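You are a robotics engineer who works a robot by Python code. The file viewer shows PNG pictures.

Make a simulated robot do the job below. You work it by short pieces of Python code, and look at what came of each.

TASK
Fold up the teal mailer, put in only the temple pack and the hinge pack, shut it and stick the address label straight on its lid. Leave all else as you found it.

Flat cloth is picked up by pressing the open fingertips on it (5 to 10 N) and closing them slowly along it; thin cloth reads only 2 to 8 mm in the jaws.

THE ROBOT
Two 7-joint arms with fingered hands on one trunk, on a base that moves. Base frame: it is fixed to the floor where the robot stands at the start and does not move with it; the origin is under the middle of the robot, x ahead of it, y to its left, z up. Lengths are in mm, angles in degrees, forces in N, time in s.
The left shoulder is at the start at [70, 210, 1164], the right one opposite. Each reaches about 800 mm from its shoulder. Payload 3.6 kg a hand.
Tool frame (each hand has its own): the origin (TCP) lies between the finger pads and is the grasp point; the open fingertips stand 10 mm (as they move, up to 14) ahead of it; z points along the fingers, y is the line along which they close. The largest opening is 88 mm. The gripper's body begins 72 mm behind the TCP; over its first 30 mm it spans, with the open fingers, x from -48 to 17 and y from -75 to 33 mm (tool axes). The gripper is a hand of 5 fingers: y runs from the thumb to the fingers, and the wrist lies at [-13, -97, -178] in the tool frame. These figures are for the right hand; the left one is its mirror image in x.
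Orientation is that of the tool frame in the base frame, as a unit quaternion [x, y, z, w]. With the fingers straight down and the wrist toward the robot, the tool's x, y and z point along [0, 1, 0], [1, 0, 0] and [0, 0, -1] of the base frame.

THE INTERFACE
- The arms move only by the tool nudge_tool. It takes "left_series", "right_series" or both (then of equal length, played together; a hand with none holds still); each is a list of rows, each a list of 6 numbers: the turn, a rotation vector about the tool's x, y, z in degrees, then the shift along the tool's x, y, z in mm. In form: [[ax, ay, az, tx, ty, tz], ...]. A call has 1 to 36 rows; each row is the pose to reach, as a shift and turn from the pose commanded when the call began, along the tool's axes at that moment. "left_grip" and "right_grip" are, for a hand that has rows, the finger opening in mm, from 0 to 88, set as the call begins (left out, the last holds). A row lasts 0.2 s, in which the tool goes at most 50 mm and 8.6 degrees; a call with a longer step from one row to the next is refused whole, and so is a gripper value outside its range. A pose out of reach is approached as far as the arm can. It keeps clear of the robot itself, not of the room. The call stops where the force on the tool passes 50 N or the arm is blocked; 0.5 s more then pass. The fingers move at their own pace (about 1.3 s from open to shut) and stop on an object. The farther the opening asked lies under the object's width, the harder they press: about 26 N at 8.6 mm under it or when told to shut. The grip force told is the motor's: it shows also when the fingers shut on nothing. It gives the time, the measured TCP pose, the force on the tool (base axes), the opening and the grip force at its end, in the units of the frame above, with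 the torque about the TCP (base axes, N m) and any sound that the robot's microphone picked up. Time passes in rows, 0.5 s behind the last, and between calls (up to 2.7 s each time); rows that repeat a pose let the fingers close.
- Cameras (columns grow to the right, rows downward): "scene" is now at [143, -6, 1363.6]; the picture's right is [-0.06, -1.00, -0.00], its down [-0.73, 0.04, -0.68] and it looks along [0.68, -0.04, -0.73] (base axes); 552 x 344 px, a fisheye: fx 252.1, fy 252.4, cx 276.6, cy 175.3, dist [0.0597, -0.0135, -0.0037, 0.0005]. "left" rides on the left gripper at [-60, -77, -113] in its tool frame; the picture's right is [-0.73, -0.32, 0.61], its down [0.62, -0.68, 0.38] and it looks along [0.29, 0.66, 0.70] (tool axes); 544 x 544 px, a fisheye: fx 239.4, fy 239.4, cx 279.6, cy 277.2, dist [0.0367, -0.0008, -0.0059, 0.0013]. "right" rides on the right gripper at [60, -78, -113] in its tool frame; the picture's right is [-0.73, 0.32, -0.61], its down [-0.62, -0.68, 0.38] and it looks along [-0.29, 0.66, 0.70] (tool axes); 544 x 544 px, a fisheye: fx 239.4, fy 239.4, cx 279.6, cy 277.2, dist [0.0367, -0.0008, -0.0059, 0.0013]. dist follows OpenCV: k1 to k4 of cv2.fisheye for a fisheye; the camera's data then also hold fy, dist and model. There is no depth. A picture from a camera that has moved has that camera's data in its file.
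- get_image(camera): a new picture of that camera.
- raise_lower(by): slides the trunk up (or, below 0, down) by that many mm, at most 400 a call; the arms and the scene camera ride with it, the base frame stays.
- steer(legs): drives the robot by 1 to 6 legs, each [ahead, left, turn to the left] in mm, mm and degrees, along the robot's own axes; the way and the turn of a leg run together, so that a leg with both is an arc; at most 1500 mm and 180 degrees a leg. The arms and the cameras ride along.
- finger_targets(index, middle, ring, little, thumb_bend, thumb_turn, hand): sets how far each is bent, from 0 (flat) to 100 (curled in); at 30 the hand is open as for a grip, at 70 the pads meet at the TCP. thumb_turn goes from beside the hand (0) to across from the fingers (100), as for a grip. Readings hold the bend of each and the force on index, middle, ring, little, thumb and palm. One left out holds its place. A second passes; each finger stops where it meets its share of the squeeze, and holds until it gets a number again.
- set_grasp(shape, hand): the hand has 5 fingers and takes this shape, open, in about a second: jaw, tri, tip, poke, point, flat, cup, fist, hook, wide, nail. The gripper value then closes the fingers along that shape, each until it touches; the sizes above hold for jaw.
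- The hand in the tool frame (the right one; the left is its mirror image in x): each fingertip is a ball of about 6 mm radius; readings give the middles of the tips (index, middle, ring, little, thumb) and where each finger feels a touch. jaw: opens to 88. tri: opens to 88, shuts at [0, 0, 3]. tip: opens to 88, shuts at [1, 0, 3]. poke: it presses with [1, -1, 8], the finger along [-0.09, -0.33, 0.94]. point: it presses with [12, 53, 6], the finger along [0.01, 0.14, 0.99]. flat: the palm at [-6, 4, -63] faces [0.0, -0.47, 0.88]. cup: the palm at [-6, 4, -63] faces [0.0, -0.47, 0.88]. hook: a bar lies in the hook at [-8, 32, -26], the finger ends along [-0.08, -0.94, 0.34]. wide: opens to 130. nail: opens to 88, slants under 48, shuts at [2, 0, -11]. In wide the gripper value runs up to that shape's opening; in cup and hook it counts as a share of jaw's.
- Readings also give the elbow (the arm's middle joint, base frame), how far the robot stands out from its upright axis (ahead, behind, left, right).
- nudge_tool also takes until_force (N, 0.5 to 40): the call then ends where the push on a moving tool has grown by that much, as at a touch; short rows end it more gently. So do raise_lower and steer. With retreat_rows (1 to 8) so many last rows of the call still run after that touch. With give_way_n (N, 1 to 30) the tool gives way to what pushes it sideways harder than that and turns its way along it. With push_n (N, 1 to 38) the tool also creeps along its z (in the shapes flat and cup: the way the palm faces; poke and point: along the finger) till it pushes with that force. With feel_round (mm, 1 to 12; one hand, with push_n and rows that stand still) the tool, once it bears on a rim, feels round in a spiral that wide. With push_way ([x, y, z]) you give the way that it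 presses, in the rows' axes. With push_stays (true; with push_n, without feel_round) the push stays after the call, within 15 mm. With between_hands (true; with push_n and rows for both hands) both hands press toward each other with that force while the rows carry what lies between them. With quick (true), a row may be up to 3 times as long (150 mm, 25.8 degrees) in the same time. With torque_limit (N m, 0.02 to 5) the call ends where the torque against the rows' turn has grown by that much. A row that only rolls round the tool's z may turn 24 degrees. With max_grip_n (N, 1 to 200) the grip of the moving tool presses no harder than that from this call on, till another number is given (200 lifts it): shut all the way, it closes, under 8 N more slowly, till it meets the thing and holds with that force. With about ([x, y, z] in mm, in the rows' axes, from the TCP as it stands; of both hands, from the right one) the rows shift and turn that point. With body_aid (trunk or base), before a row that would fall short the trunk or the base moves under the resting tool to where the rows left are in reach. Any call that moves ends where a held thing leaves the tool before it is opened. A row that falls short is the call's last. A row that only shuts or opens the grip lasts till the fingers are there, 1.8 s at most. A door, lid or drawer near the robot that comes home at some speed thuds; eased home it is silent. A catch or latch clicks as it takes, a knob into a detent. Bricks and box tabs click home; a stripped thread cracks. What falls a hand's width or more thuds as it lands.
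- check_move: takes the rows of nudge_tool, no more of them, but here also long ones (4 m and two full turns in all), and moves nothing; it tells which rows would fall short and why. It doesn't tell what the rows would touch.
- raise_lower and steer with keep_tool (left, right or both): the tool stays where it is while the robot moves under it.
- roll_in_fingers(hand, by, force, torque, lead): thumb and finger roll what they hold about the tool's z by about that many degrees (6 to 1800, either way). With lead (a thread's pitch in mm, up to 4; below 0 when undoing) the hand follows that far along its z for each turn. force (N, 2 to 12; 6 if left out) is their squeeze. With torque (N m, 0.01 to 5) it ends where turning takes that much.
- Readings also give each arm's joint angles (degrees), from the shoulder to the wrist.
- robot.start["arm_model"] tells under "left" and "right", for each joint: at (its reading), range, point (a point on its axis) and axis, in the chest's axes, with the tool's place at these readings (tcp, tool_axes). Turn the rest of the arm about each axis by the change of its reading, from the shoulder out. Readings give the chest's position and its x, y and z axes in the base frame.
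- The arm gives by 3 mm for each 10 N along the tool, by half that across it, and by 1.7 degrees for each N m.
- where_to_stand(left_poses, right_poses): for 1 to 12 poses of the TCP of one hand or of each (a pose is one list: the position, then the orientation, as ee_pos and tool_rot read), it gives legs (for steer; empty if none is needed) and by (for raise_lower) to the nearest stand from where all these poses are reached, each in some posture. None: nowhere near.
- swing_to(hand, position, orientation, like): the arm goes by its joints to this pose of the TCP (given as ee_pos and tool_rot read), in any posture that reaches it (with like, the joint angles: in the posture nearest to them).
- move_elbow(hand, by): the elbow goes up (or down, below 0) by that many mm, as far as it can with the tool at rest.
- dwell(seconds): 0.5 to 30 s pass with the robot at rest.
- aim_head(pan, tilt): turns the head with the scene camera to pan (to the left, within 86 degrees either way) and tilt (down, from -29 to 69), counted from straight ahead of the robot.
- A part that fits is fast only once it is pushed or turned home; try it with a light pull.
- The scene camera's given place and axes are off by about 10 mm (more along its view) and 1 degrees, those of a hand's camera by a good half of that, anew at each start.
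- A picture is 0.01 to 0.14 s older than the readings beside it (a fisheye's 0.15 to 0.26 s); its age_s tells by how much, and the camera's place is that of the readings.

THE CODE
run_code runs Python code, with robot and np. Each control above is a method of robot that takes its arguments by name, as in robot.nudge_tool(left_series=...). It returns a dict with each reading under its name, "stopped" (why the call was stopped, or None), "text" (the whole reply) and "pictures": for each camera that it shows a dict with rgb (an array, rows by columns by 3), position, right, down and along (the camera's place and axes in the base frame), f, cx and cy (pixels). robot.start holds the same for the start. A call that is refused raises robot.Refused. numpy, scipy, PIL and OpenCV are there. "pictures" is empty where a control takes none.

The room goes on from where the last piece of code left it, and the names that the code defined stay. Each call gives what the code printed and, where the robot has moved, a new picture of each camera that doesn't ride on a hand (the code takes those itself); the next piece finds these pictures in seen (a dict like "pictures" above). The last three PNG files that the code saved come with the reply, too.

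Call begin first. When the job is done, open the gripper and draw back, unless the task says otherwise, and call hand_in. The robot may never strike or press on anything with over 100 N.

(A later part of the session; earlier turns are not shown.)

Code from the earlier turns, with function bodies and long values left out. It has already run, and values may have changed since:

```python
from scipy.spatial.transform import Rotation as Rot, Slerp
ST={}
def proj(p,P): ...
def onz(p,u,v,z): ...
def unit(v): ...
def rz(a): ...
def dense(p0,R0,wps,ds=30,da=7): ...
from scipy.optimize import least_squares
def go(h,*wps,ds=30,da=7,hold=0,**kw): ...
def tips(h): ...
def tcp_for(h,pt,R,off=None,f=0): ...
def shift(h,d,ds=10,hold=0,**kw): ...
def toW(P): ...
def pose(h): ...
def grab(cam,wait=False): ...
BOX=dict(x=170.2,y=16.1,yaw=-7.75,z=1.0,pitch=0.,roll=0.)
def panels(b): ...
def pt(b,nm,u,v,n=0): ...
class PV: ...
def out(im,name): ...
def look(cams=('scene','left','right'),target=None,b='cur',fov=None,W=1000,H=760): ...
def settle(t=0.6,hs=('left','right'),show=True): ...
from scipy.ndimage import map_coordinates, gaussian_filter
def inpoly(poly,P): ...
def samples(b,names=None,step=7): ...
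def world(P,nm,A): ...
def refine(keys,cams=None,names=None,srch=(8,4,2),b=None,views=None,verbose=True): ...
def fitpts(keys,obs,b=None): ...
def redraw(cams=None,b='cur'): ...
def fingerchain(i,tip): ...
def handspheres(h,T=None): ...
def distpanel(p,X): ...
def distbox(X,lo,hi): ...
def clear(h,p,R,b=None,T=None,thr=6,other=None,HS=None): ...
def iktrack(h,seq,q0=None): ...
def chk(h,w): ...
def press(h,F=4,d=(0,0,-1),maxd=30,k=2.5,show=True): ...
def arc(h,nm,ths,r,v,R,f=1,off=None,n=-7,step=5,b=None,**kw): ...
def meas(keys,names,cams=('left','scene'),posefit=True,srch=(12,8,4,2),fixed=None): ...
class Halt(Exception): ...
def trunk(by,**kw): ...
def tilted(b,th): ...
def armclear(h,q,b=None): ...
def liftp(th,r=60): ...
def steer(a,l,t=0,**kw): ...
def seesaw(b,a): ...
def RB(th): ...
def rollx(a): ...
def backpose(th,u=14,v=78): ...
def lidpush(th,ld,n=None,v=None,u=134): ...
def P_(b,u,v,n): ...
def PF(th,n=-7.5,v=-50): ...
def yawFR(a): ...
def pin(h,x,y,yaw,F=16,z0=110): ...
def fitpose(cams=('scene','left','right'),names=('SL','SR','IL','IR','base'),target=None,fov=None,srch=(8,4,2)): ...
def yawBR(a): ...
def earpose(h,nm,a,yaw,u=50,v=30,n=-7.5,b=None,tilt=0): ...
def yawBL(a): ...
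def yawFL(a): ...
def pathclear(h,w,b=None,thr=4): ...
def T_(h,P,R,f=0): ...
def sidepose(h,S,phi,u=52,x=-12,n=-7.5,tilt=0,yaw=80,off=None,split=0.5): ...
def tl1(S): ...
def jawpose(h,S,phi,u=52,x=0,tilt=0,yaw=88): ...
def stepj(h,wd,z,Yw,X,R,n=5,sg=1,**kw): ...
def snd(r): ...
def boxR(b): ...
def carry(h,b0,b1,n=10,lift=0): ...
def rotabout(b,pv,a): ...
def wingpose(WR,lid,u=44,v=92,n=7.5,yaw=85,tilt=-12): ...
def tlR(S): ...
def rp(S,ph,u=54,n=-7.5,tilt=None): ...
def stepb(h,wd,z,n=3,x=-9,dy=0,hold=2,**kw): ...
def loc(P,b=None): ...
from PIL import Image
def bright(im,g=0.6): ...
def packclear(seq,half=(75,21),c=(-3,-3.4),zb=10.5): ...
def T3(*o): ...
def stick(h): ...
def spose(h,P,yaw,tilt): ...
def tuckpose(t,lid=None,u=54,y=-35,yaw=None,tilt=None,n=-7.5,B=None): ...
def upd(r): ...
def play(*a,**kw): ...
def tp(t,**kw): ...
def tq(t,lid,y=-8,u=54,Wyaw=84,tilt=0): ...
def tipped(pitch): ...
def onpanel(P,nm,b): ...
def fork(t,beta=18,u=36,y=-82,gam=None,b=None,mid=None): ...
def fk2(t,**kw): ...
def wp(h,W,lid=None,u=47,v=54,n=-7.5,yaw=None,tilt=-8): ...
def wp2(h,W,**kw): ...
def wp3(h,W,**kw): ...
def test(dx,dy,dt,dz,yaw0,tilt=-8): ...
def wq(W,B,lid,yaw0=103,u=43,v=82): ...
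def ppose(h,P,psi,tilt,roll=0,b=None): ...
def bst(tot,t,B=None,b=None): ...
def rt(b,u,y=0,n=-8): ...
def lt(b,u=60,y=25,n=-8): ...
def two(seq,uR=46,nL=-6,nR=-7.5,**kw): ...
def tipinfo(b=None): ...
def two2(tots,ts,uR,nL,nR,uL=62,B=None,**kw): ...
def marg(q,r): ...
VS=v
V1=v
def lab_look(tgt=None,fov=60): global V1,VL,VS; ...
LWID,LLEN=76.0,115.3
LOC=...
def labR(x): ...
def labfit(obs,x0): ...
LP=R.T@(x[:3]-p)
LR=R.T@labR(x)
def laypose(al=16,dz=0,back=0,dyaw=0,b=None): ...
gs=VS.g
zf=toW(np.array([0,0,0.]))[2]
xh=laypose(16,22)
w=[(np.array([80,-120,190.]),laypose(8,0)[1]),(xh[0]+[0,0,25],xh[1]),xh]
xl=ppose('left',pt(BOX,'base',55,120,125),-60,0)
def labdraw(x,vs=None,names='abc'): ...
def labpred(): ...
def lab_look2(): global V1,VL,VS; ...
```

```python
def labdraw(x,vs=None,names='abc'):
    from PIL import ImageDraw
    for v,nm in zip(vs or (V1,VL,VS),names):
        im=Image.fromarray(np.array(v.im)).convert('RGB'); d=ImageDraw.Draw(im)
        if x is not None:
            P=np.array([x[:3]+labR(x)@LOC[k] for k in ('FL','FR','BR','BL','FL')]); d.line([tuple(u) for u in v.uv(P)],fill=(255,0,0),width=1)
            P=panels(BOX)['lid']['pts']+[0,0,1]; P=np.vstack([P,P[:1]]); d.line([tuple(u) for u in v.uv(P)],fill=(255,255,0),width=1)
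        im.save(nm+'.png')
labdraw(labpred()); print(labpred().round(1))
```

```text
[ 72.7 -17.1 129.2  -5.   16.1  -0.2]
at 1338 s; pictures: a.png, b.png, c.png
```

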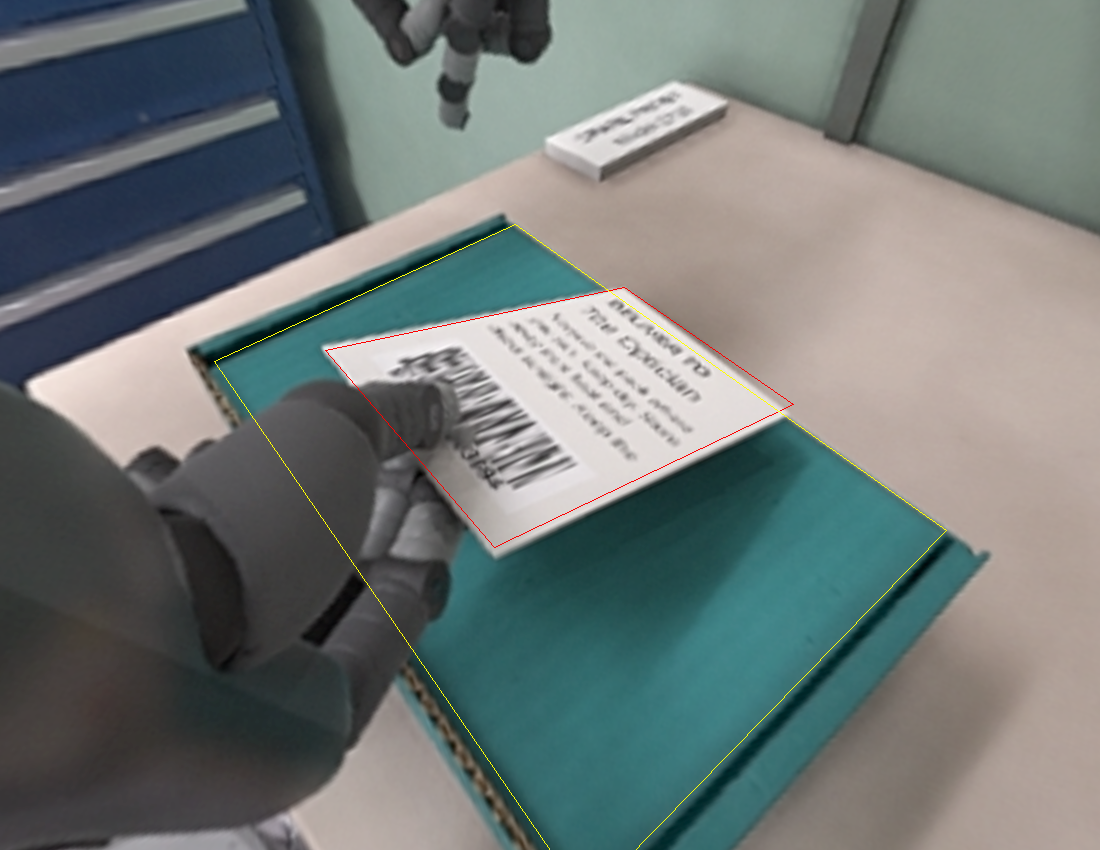

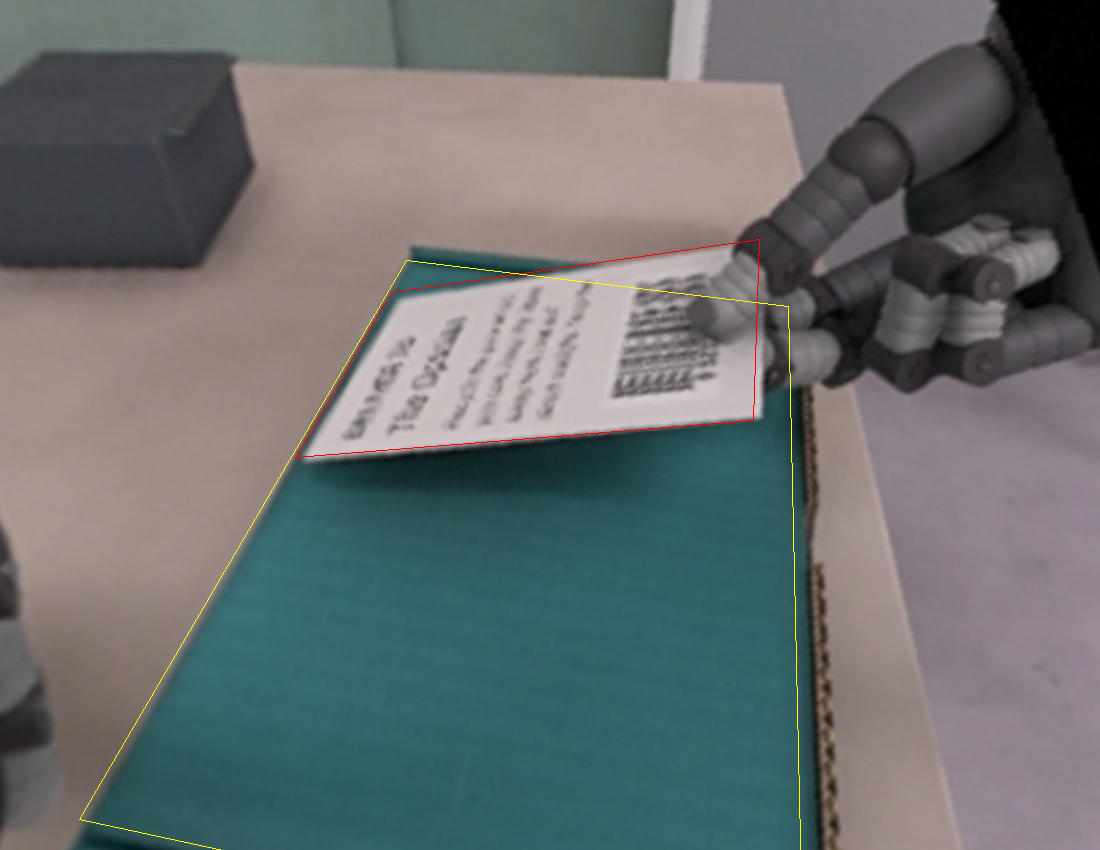

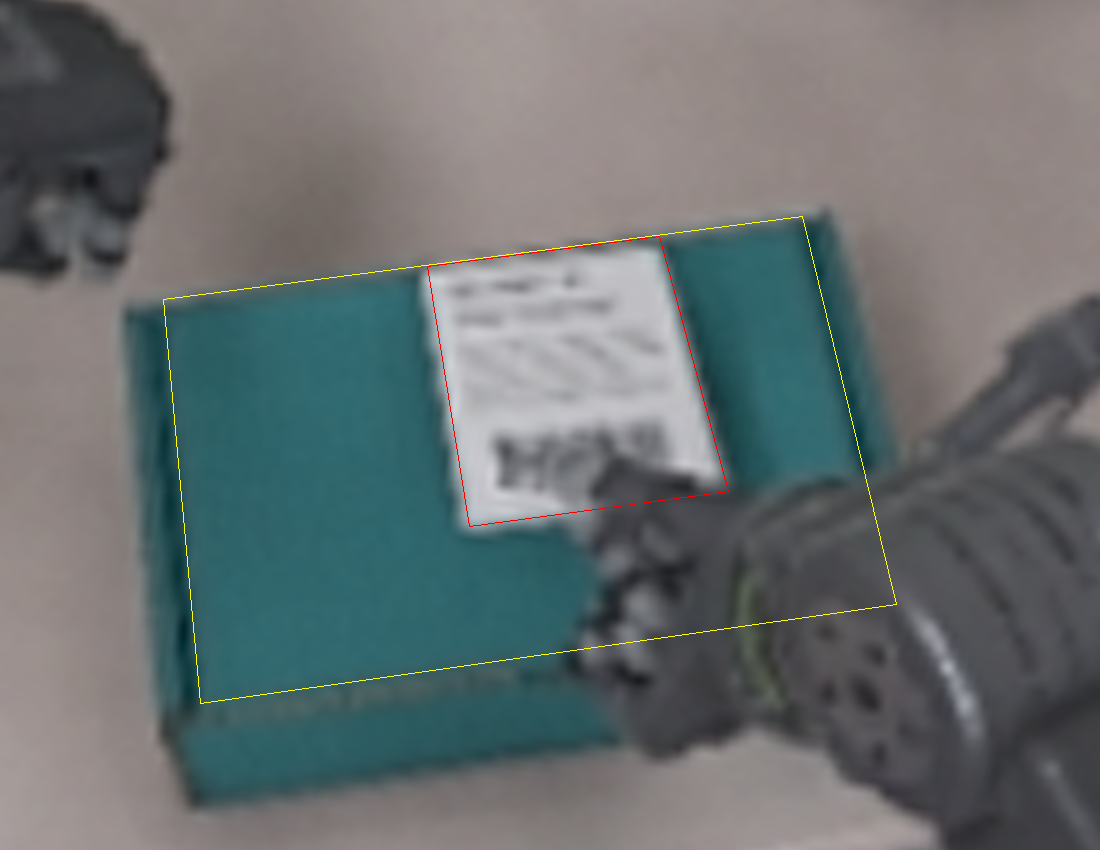

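```python
obs=[(V1,'FL',(321,347),1),(V1,'FR',(498,556),1),(V1,'BR',(793,411),1),(V1,'BL',(622,288),1),(VL,'BL',(301,462),1),(VL,'BR',(396,297),1),(VL,'FL',(763,419),1),(VS,'BL',(420,268),.5),(VS,'BR',(657,240),.5),(VS,'FL',(462,530),.5),(VS,'FR',(724,492),.5)]
x,e=labfit(obs,labpred()); print(x.round(1),e.round(1))
for v in (V1,VL,VS):
    b=dict(BOX); refine('x y yaw',views=[v.g],b=b,srch=(4,2))
b=dict(BOX); refine('x y yaw',views=[V1.g,VL.g,VS.g],b=b,srch=(4,2))
for k in LOC: print(k,loc(x[:3]+labR(x)@LOC[k],b).round(1))
# edge-based label fit
def labedge(x,vs,srch=(3,1.5),fix=None):
    x=np.array(x,float); ks=['FL','FR','BR','BL']; A=[];T=[]
    for i in range(4):
        a,c=LOC[ks[i]],LOC[ks[(i+1)%4]]
        for t in np.linspace(.05,.95,24): A.append(a+(c-a)*t); T.append(unit(c-a))
    A=np.array(A);T=np.array(T)
    for S in srch:
        data=[]
        for v in vs:
            g=v.g; im=gaussian_filter(g['rgb'].astype(float),(.5,.5,0)); R=labR(x); X=A@R.T+x[:3]
            uv=proj(g,X); tv=proj(g,X+T@R.T)-uv; tv/=np.linalg.norm(tv,axis=1,keepdims=True); nv=np.c_[-tv[:,1],tv[:,0]]
            cen=proj(g,(x[:3]+R@np.array([LLEN/2,0,0]))[None])[0]; nv*=np.sign(((uv-cen)*nv).sum(1))[:,None]
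            s=np.arange(-S-1,S+1.01,.1); Q=uv[:,None]+s[None,:,None]*nv[:,None]
            a=map_coordinates(im[...,0],[Q[...,1],Q[...,0]],order=3,mode='nearest'); gr=a[:,:-10]-a[:,10:]; j=gr.argmax(1); tg=uv+s[5:-5][j][:,None]*nv
            o=tg+2.2*nv; i_=tg-1.6*nv; sm=lambda c,P: map_coordinates(im[...,c],[P[:,1],P[:,0]],order=1,mode='nearest')
            ok=(sm(1,o)-sm(0,o)>18)&(sm(0,i_)>150)&(j>0)&(j<gr.shape[1]-1)
            data.append((g,ok,tg,nv))
        x0=x.copy()
        def f(y):
            X=A@labR(y).T+y[:3]; return np.concatenate([((proj(g,X[ok])-tg[ok])*nv[ok]).sum(1) for g,ok,tg,nv in data]+[(y-x0)*(0.02 if fix is None else np.array(fix))])
        s_=least_squares(f,x,loss='cauchy',f_scale=.7); x=s_.x
    print('label',x.round(2),'n',[int(d[1].sum()) for d in data],'med',np.median(np.abs(s_.fun)).round(2)); return x
x2=labedge(x,(V1,VL,VS))
```

```text
[ 71.8 -17.7 129.3  -4.4  16.6   0.9] [ 1.4  4.1 -4.  -2.6 -4.2 -2.3 -0.8  0.6 -0.8 -2.  -1.3  1.2 -3.4 -2.   3.   1.1  0.5  0.9  4.9 -0.7  3.3  1.3]
{'x': 124.9, 'y': -6.0, 'yaw': -4.5} n [329] med 0.93
{'x': 123.9, 'y': -3.1, 'yaw': -4.5} n [241] med 0.54
{'x': 123.8, 'y': -2.8, 'yaw': -4.8} n [313] med 0.36
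{'x': 124.2, 'y': -3.6, 'yaw': -4.2} n [272, 246, 295] med 0.53
FL [-50.9  20.  129.9]
FR [-51.6 -56.  128.7]
BR [ 58.9 -56.4  95.7]
BL [59.5 19.6 96.9]
label [ 71.39 -16.46 130.32  -4.91  17.09   1.07] n [32, 25, 54] med 0.12
at 1338 s; pictures: none, as the robot has not moved
```

```python
BOX.update(x=124.2,y=-3.6,yaw=-4.55)
xm=(x+x2)/2; p,R=pose('right'); LP=R.T@(xm[:3]-p); LR=R.T@labR(xm)
XF=58.5; YC=-16
xh=laypose(16.5,3.5); print(clear('right',*laypose(16.5,-1),thr=9))
go('right',xh,ds=4,hold=3,until_force=2)
xl=ppose('left',pt(BOX,'base',XF-9,YC,104),-60,0)
w=[(xl[0]+[0,40,25],xl[1]),xl]
print([c for c in [clear('left',*y,other=pose('right')) for y in dense(*pose('left'),w,ds=12)] if c])
go('left',*w,ds=15,hold=3)
lab_look2(); x2=labedge(labpred(),(V1,VL,VS)); labdraw(x2); print(labpred().round(1))
for k in LOC: print(k,loc(x2[:3]+labR(x2)@LOC[k]).round(1))
print('left tip',loc(tips('left')[0]).round(1))
```

```text
['F/mid1:7', 'lid/mid1:8', 'tuck/mid1:8']
t=1339.4
 right p=[ 78.7 -15.1 108.7] Fm=[-0.1 -0.1 -0. ] w=0.0 ff=[3.5, 5.2, 0.0, 0.1, 8.7, 0.0] q=[-2, 9, -30, 103, 14, -63, 165]
  * right_touch: [[8.8, 1.7, 2.1], [-7.1, -1.6, 4.0], None, None, [-0.5, 0.2, 3.6]]
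[]
t=1342.6
 left p=[174.9 -24.  109. ] Fm=[ 0.3 -0.1  0.2] w=0.3 ff=[0.0, 0.1, 0.0, 0.0, 0.1, 0.0] q=[68, 20, -108, 74, 57, -25, 26]
  * right_touch: [[8.7, 1.6, 2.0], [-9.4, -2.4, 3.4], None, None, [-2.3, -0.6, 3.1]]
label [ 70.1  -13.82 110.08  -5.3   15.17  -0.87] n [52, 57, 31] med 0.11
[ 70.5 -15.6 111.9  -4.5  16.3  -0.1]
FL [-52.8  23.5 109.5]
FR [-53.5 -52.5 110.6]
BR [ 57.8 -53.9  80.5]
BL [58.5 22.1 79.4]
left tip [ 49.3 -15.8 107. ]
at 1344 s; pictures: scene, a.png, b.png, c.png
```

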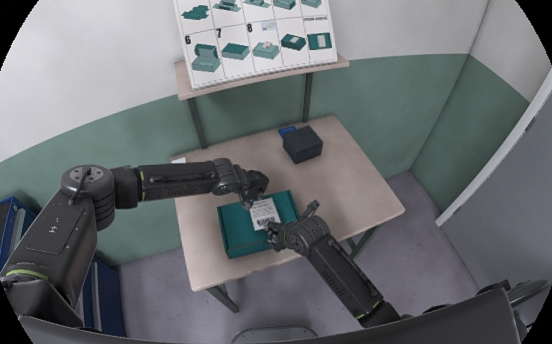

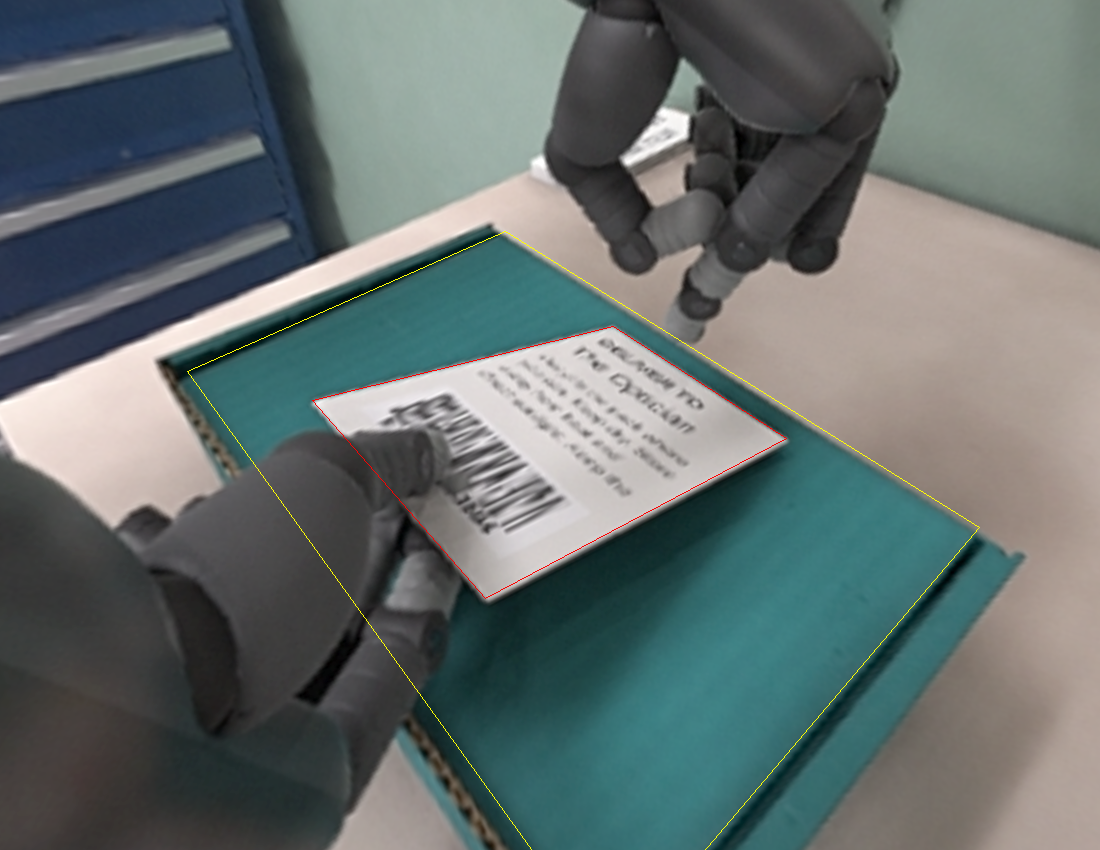

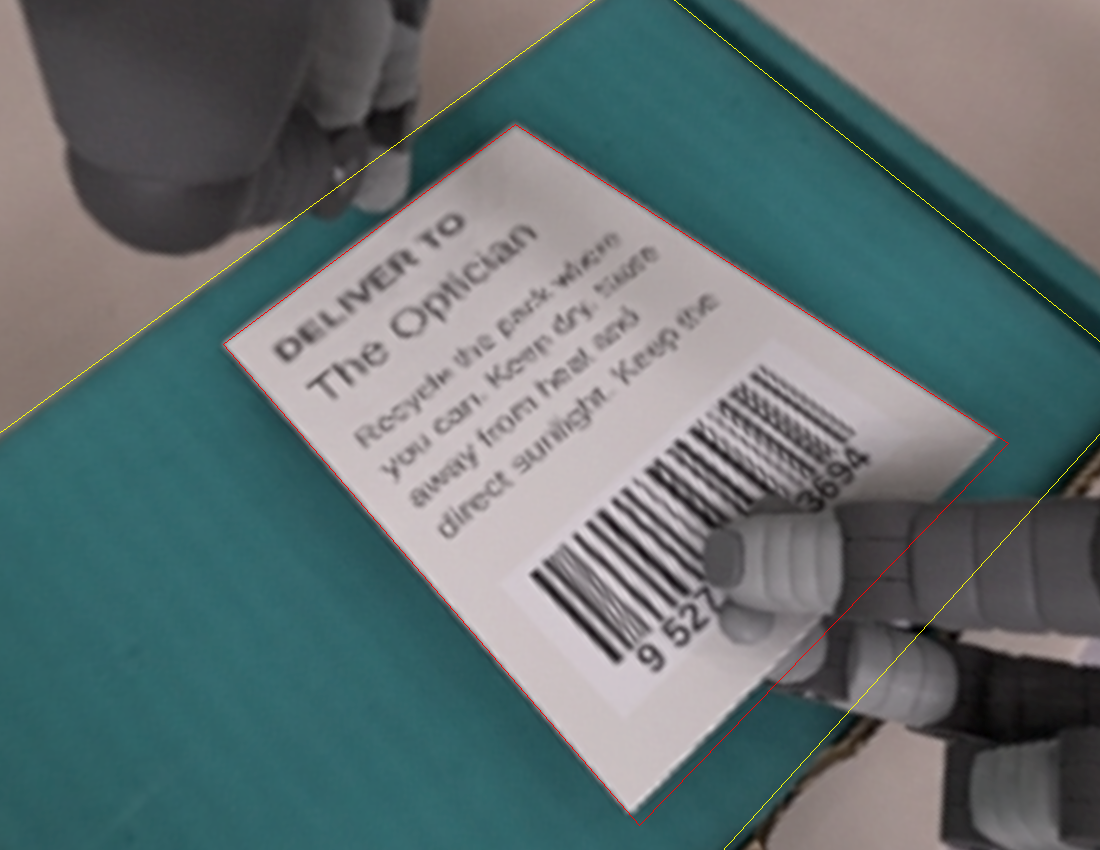

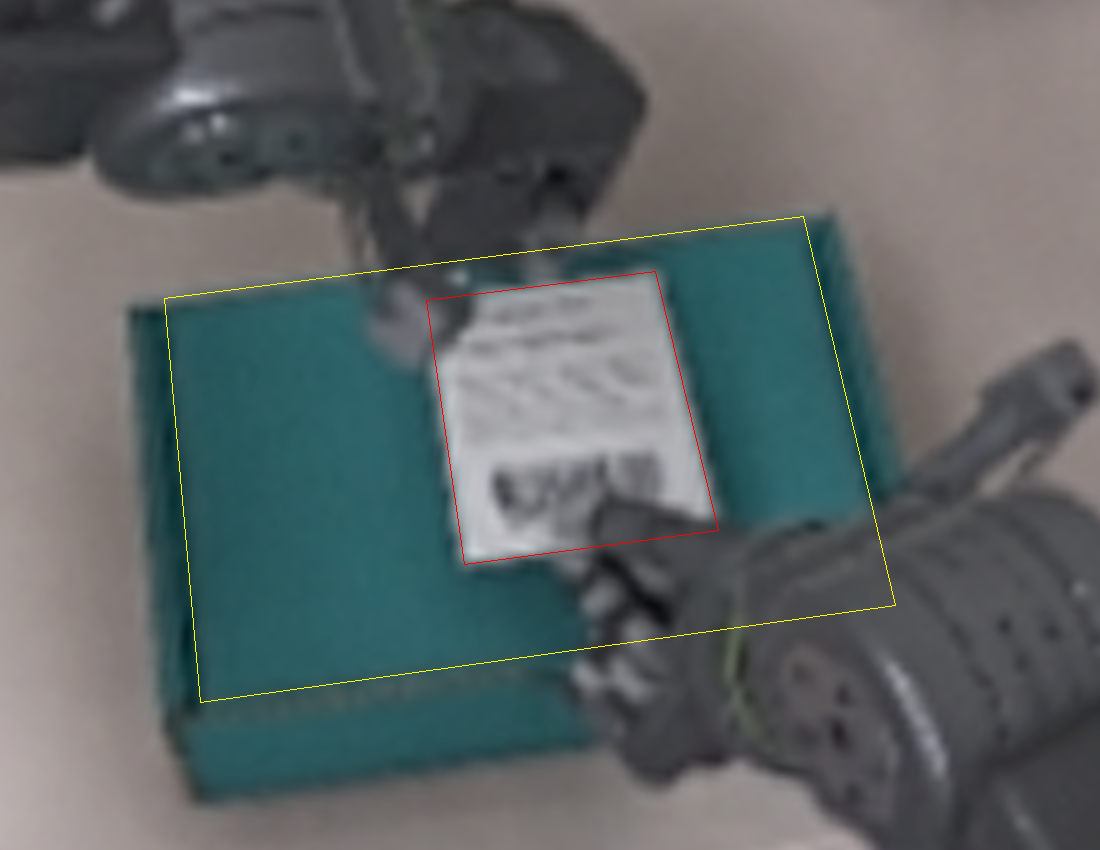

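```python
def lidedges(v,z=76,show=False):
    # angles of the box's back edge and of the label's edges, from one picture
    g=v.g; im=gaussian_filter(g['rgb'].astype(float),(.5,.5,0)); b=BOX
    X=np.array([pt(b,'base',76,y,z-1) for y in np.linspace(-105,105,70)]); uv=proj(g,X); nv=proj(g,X+rz(b['yaw'])@np.array([1,0,0.]))-uv; nv/=np.linalg.norm(nv,axis=1,keepdims=True)
    s=np.arange(-7,7.01,.1); Q=uv[:,None]+s[None,:,None]*nv[:,None]; a=map_coordinates(im[...,0],[Q[...,1],Q[...,0]],order=3,mode='nearest'); gr=a[:,10:]-a[:,:-10]; j=gr.argmax(1); tg=uv+s[5:-5][j][:,None]*nv
    sm=lambda c,P: map_coordinates(im[...,c],[P[:,1],P[:,0]],order=1,mode='nearest')
    ok=(sm(1,tg-2*nv)-sm(0,tg-2*nv)>25)&(sm(0,tg+2.5*nv)>115)&(uv.min(1)>8)&(uv[:,0]<im.shape[1]-8)&(uv[:,1]<im.shape[0]-8)
    P=np.array([onz(g,*u,z) for u in tg[ok]]); s_=least_squares(lambda c:P[:,0]-c[0]-c[1]*P[:,1],[200,0],loss='cauchy',f_scale=.3)
    return -np.degrees(np.arctan(s_.x[1])),int(ok.sum()),float(np.median(np.abs(s_.fun)))
for v in (V1,VL,VS):
    print(v.g['cam'],'back edge',np.round(lidedges(v),2)); labedge(x2,(v,),fix=[.02,.02,1,.02,1,1])
```

```text
right back edge [-4.47 67.    0.09]
label [ 69.35 -14.51 110.71  -5.21  15.21  -0.7 ] n [53] med 0.08
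left back edge [-4.31 36.    0.1 ]
label [ 70.49 -13.85 110.28  -5.3   15.32  -0.73] n [56] med 0.07
scene back edge [-3.21  1.    0.  ]
label [ 70.88 -13.81 110.21  -4.82  15.09  -0.97] n [32] med 0.09
at 1344 s; pictures: none, as the robot has not moved
```

```python
BOX.update(yaw=-4.4)
p,R=pose('right'); LP=R.T@(x2[:3]-p); LR=R.T@labR(x2)
xh=laypose(16,1.5); print((xh[0]-p).round(1),clear('right',*laypose(16,-1),thr=9))
go('right',laypose(16,4),xh,ds=2,hold=3,until_force=2)
lab_look2(); x2=labedge(labpred(),(V1,VL,VS)); labdraw(x2); print(labpred().round(1))
for k in LOC: print(k,loc(x2[:3]+labR(x2)@LOC[k]).round(1))
for v in (V1,VL): print(v.g['cam'],'back edge',np.round(lidedges(v),2))
```

```text
[ 0.7 -1.6 -1.9] ['F/mid1:9']
t=1345.5
 right p=[ 79.8 -17.6 105. ] Fm=[-0.2 -0.1 -0.3] w=0.0 ff=[2.9, 5.9, 0.0, 0.0, 9.1, 0.0] q=[-1, 10, -29, 102, 17, -63, 163]
  * right_touch: [[8.3, 1.2, 1.6], [-8.0, -0.7, 3.1], None, None, [-1.3, -0.8, 3.5]]
label [ 72.45 -16.05 108.49  -4.13  16.81   0.58] n [54, 68, 31] med 0.19
[ 71.1 -16.  106.5  -4.2  16.    0.4]
FL [-50.7  21.6 108.9]
FR [-50.6 -54.4 108.1]
BR [ 59.8 -53.9  74.8]
BL [59.7 22.1 75.5]
right back edge [-4.58 64.    0.08]
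left back edge [-4.3  38.    0.09]
at 1347 s; pictures: scene, a.png, b.png, c.png
```

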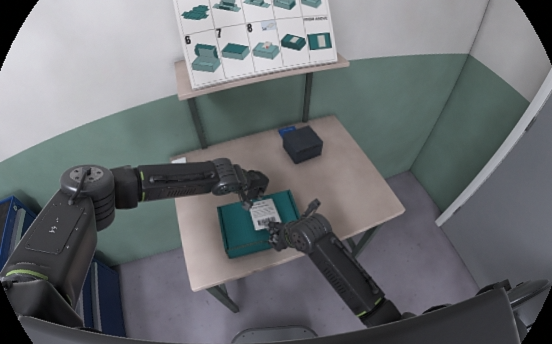

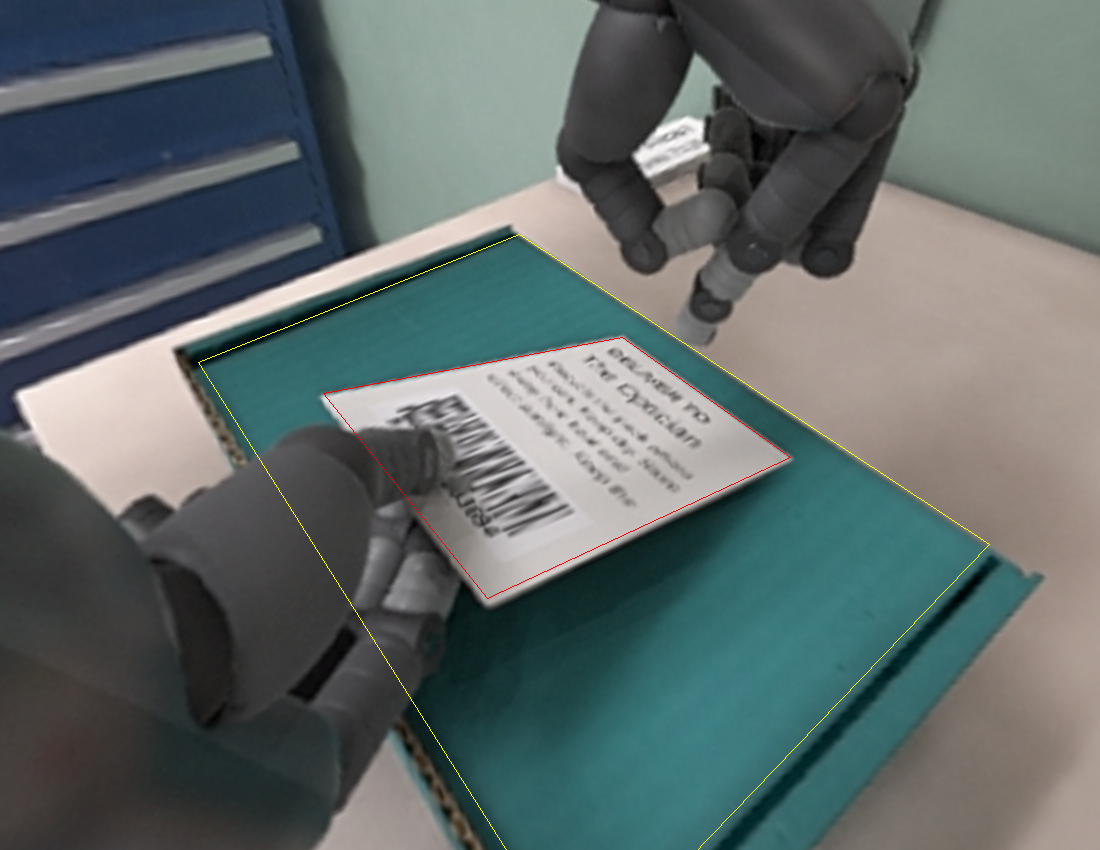

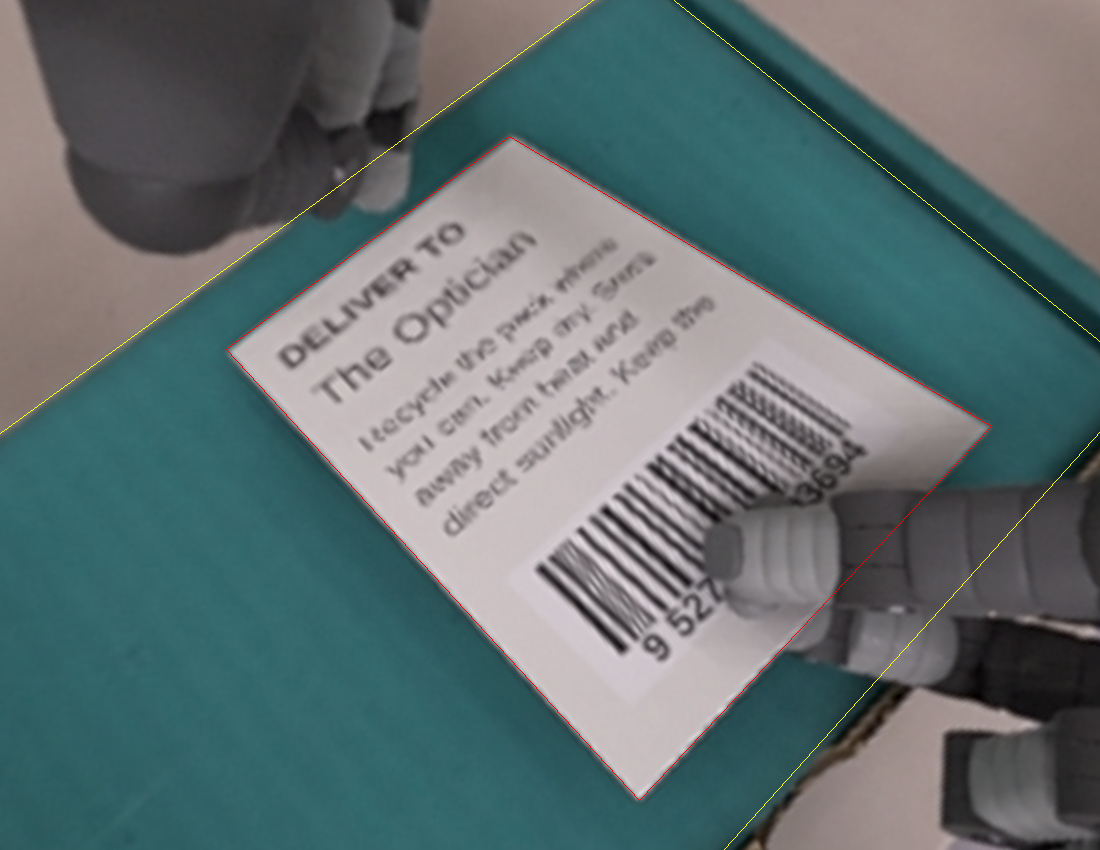

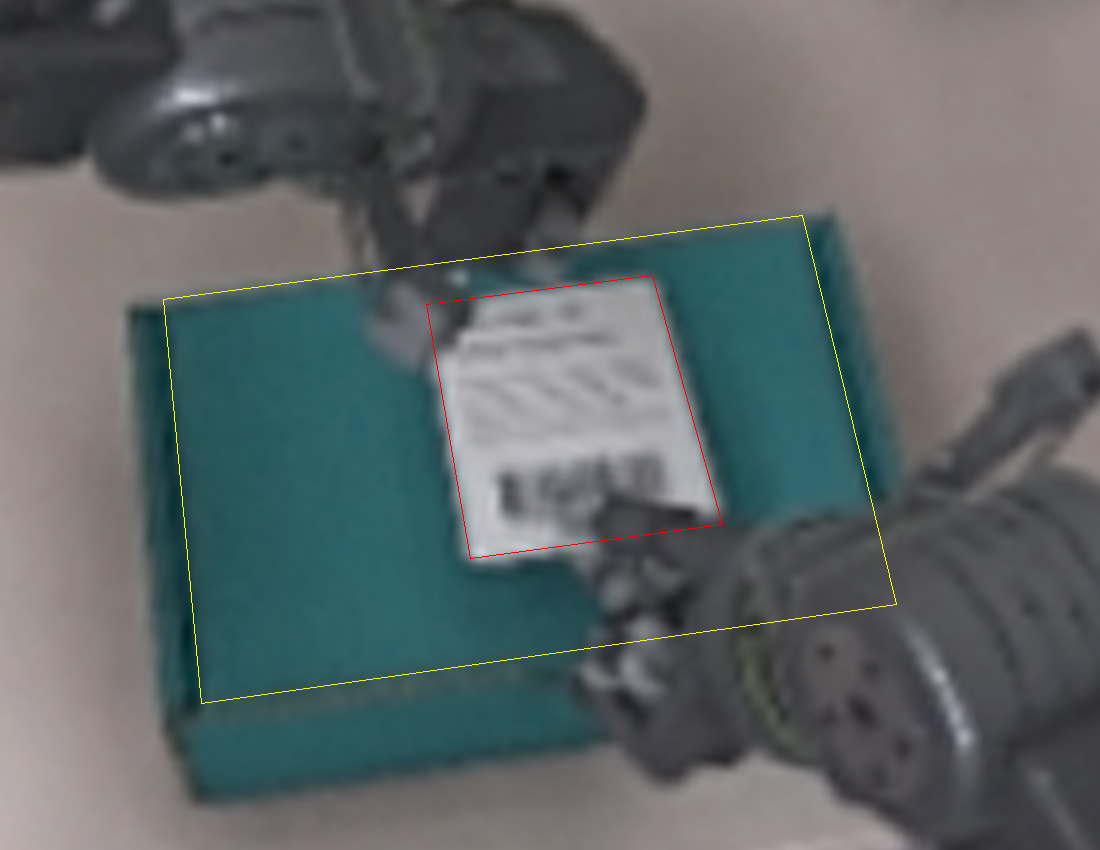

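```python
RLp=pose('left')[1]
P=pt(BOX,'base',51,-16,0); P[2]=90
go('left',(tcp_for('left',P,RLp),RLp),ds=6,hold=2,quiet=True); print(loc(tips('left')[0]).round(1))
r=shift('left',[0,0,-13],ds=1,until_force=3,quiet=True); print(r['stopped']); settle()
print(loc(tips('left')[0]).round(1))
lab_look2(); x2=labedge(x2,(V1,VL,VS)); labdraw(x2)
for k in LOC: print(k,loc(x2[:3]+labR(x2)@LOC[k]).round(1))
```

```text
[ 50.8 -15.5  88.8]
stopped in row 9 (left hand): the force on the tool changed by as much as was asked; the commanded pose now lies on the row's line, as far along as the tool got
t=1351.1
 left p=[176.1 -22.5  85.8] Fm=[0.1 0.5 1. ] w=0.3 ff=[1.0, 0.0, 0.0, 0.0, 0.0, 0.0] q=[65, 18, -109, 69, 58, -22, 24]
 right p=[ 79.6 -17.5 105.1] Fm=[-0.2 -0.1 -0. ] w=0.0 ff=[3.3, 5.7, 0.0, 0.0, 8.8, 0.0] q=[-1, 10, -29, 102, 17, -63, 163]
  * left_touch: [[-3.8, 3.3, 9.1], None, None, None, None]
  * right_touch: [[7.0, 1.0, 1.8], [-7.2, -1.0, 2.4], None, None, [-1.1, -0.9, 2.2]]
[ 51.  -15.7  83.7]
label [ 73.19 -15.24 107.66  -2.3   16.89  -0.39] n [37, 32, 28] med 0.2
FL [-51.4  22.5 107.4]
FR [-48.5 -53.5 107.9]
BR [ 61.8 -49.4  74.4]
BL [58.8 26.5 73.9]
at 1353 s; pictures: scene, a.png, b.png, c.png
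```

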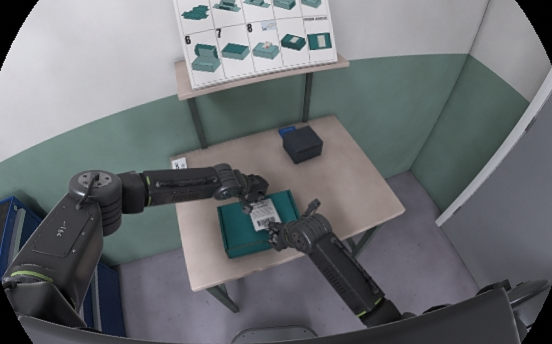

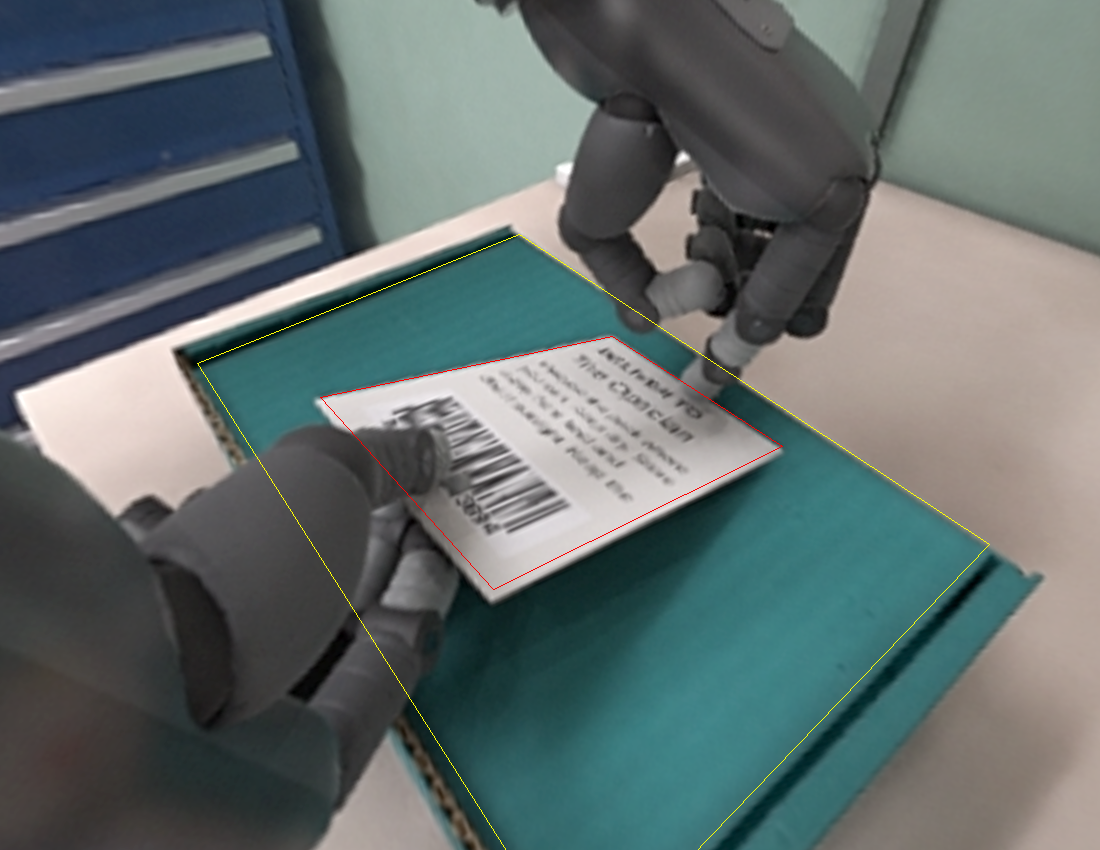

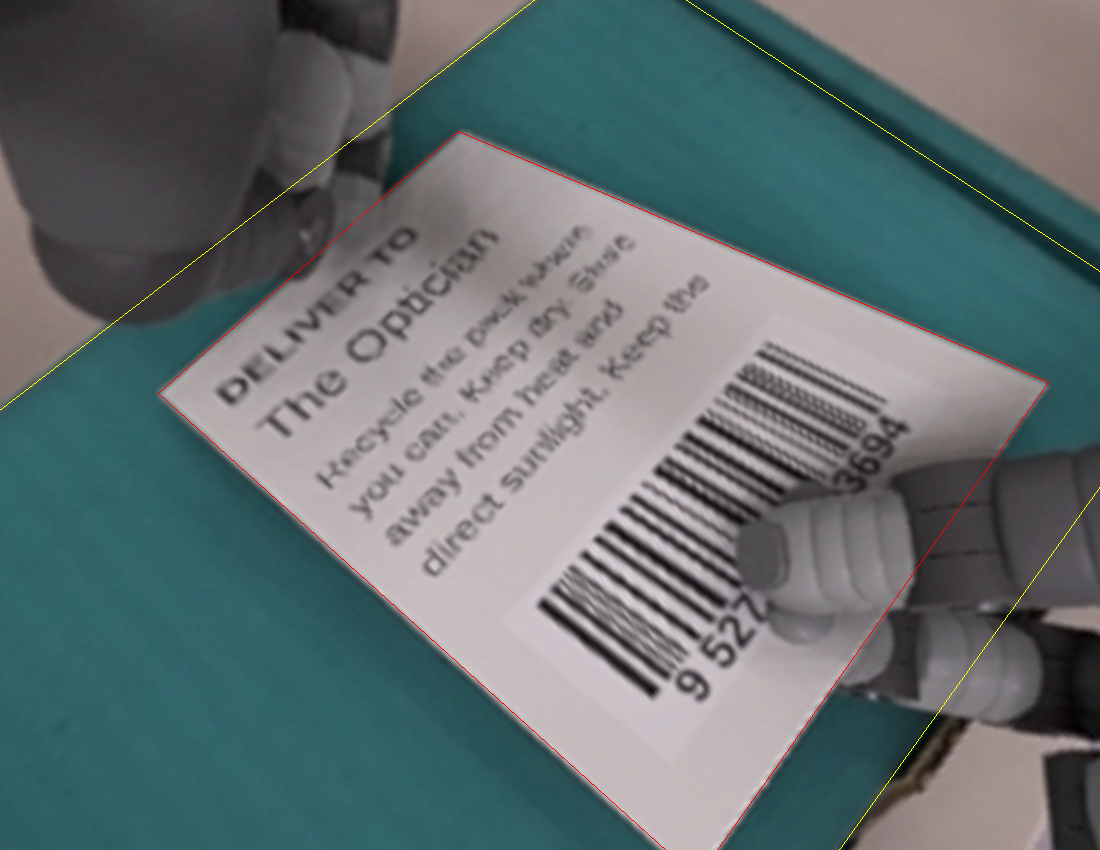

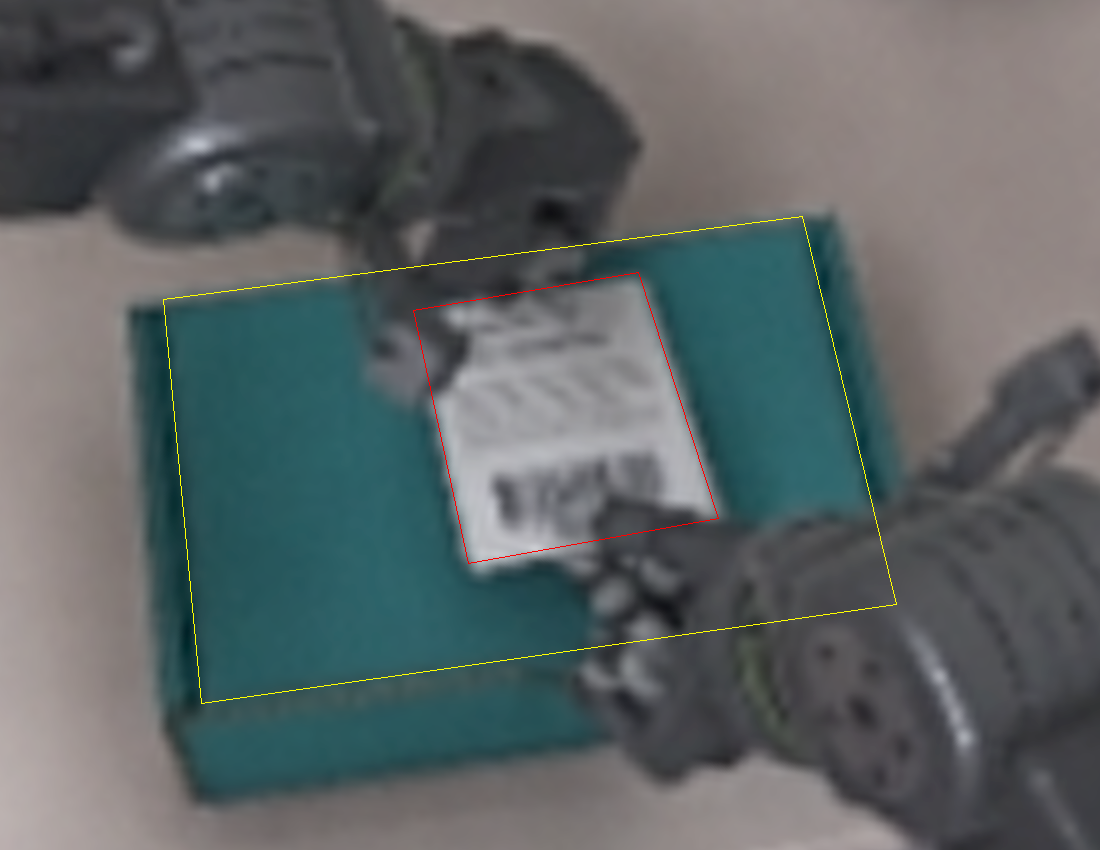

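```python
ey=rz(BOX['yaw'])@np.array([0,1,0.]); ex=rz(BOX['yaw'])@np.array([1,0,0.])
def meas_lab(draw=True):
    global x2
    lab_look2(); x2=labedge(x2,(V1,VL,VS))
    for v in (V1,VL):
        y=labedge(x2,(v,),fix=[.02,.02,1,.02,1,1]); a=lidedges(v); print('  ',v.g['cam'],'label-lid angle',round(y[3]-a[0],2),'n',a[1])
    print({k:loc(x2[:3]+labR(x2)@LOC[k]).round(1).tolist() for k in LOC})
    if draw: labdraw(x2)
p,R=pose('right')
r=go('right',(p+ey*4,rz(-1.5)@R),ds=1,hold=3,until_force=3); settle()
x2[:3]+=ey*3; x2[3]-=1.5
meas_lab()
```

```text
t=1355.3
 right p=[ 79.7 -10.5 103.8] Fm=[-1.  -0.1  0.2] w=0.0 ff=[4.3, 4.3, 0.0, 0.0, 8.6, 0.1] q=[-2, 8, -30, 101, 15, -63, 165]
  * left_touch: [[-4.0, 3.1, 9.6], None, None, None, None]
  * right_touch: [[8.3, 1.0, 2.9], [-8.2, -0.6, 4.2], None, None, [-0.9, -1.1, 2.6]]
t=1355.9
 left p=[177.1 -21.5  86.5] Fm=[0.2 0.4 1.4] w=0.3 ff=[1.3, 0.1, 0.0, 0.0, 0.1, 0.1] q=[65, 18, -109, 69, 58, -22, 24]
 right p=[ 79.7 -10.6 103.9] Fm=[-0.6 -0.1  0.2] w=0.0 ff=[4.4, 4.5, 0.0, 0.0, 8.5, 0.0] q=[-2, 8, -30, 101, 15, -63, 165]
  * left_touch: [[-4.8, 2.5, 8.7], None, None, None, None]
  * right_touch: [[8.2, 0.6, 3.4], [-8.2, -0.5, 4.4], None, None, [-1.0, -1.2, 2.3]]
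label [ 71.39  -8.96 106.89  -5.35  15.79  -1.08] n [33, 41, 27] med 0.09
label [ 70.64 -10.43 106.96  -5.15  15.97   0.91] n [36] med 0.07
   right label-lid angle -0.61 n 41
label [ 74.46  -9.18 106.33  -5.4   15.93  -0.86] n [48] med 0.05
   left label-lid angle -0.94 n 30
{'FL': [-51.8, 28.6, 106.2], 'FR': [-52.7, -47.4, 107.6], 'BR': [58.3, -49.2, 76.2], 'BL': [59.1, 26.8, 74.8]}
at 1357 s; pictures: scene, a.png, b.png, c.png
```

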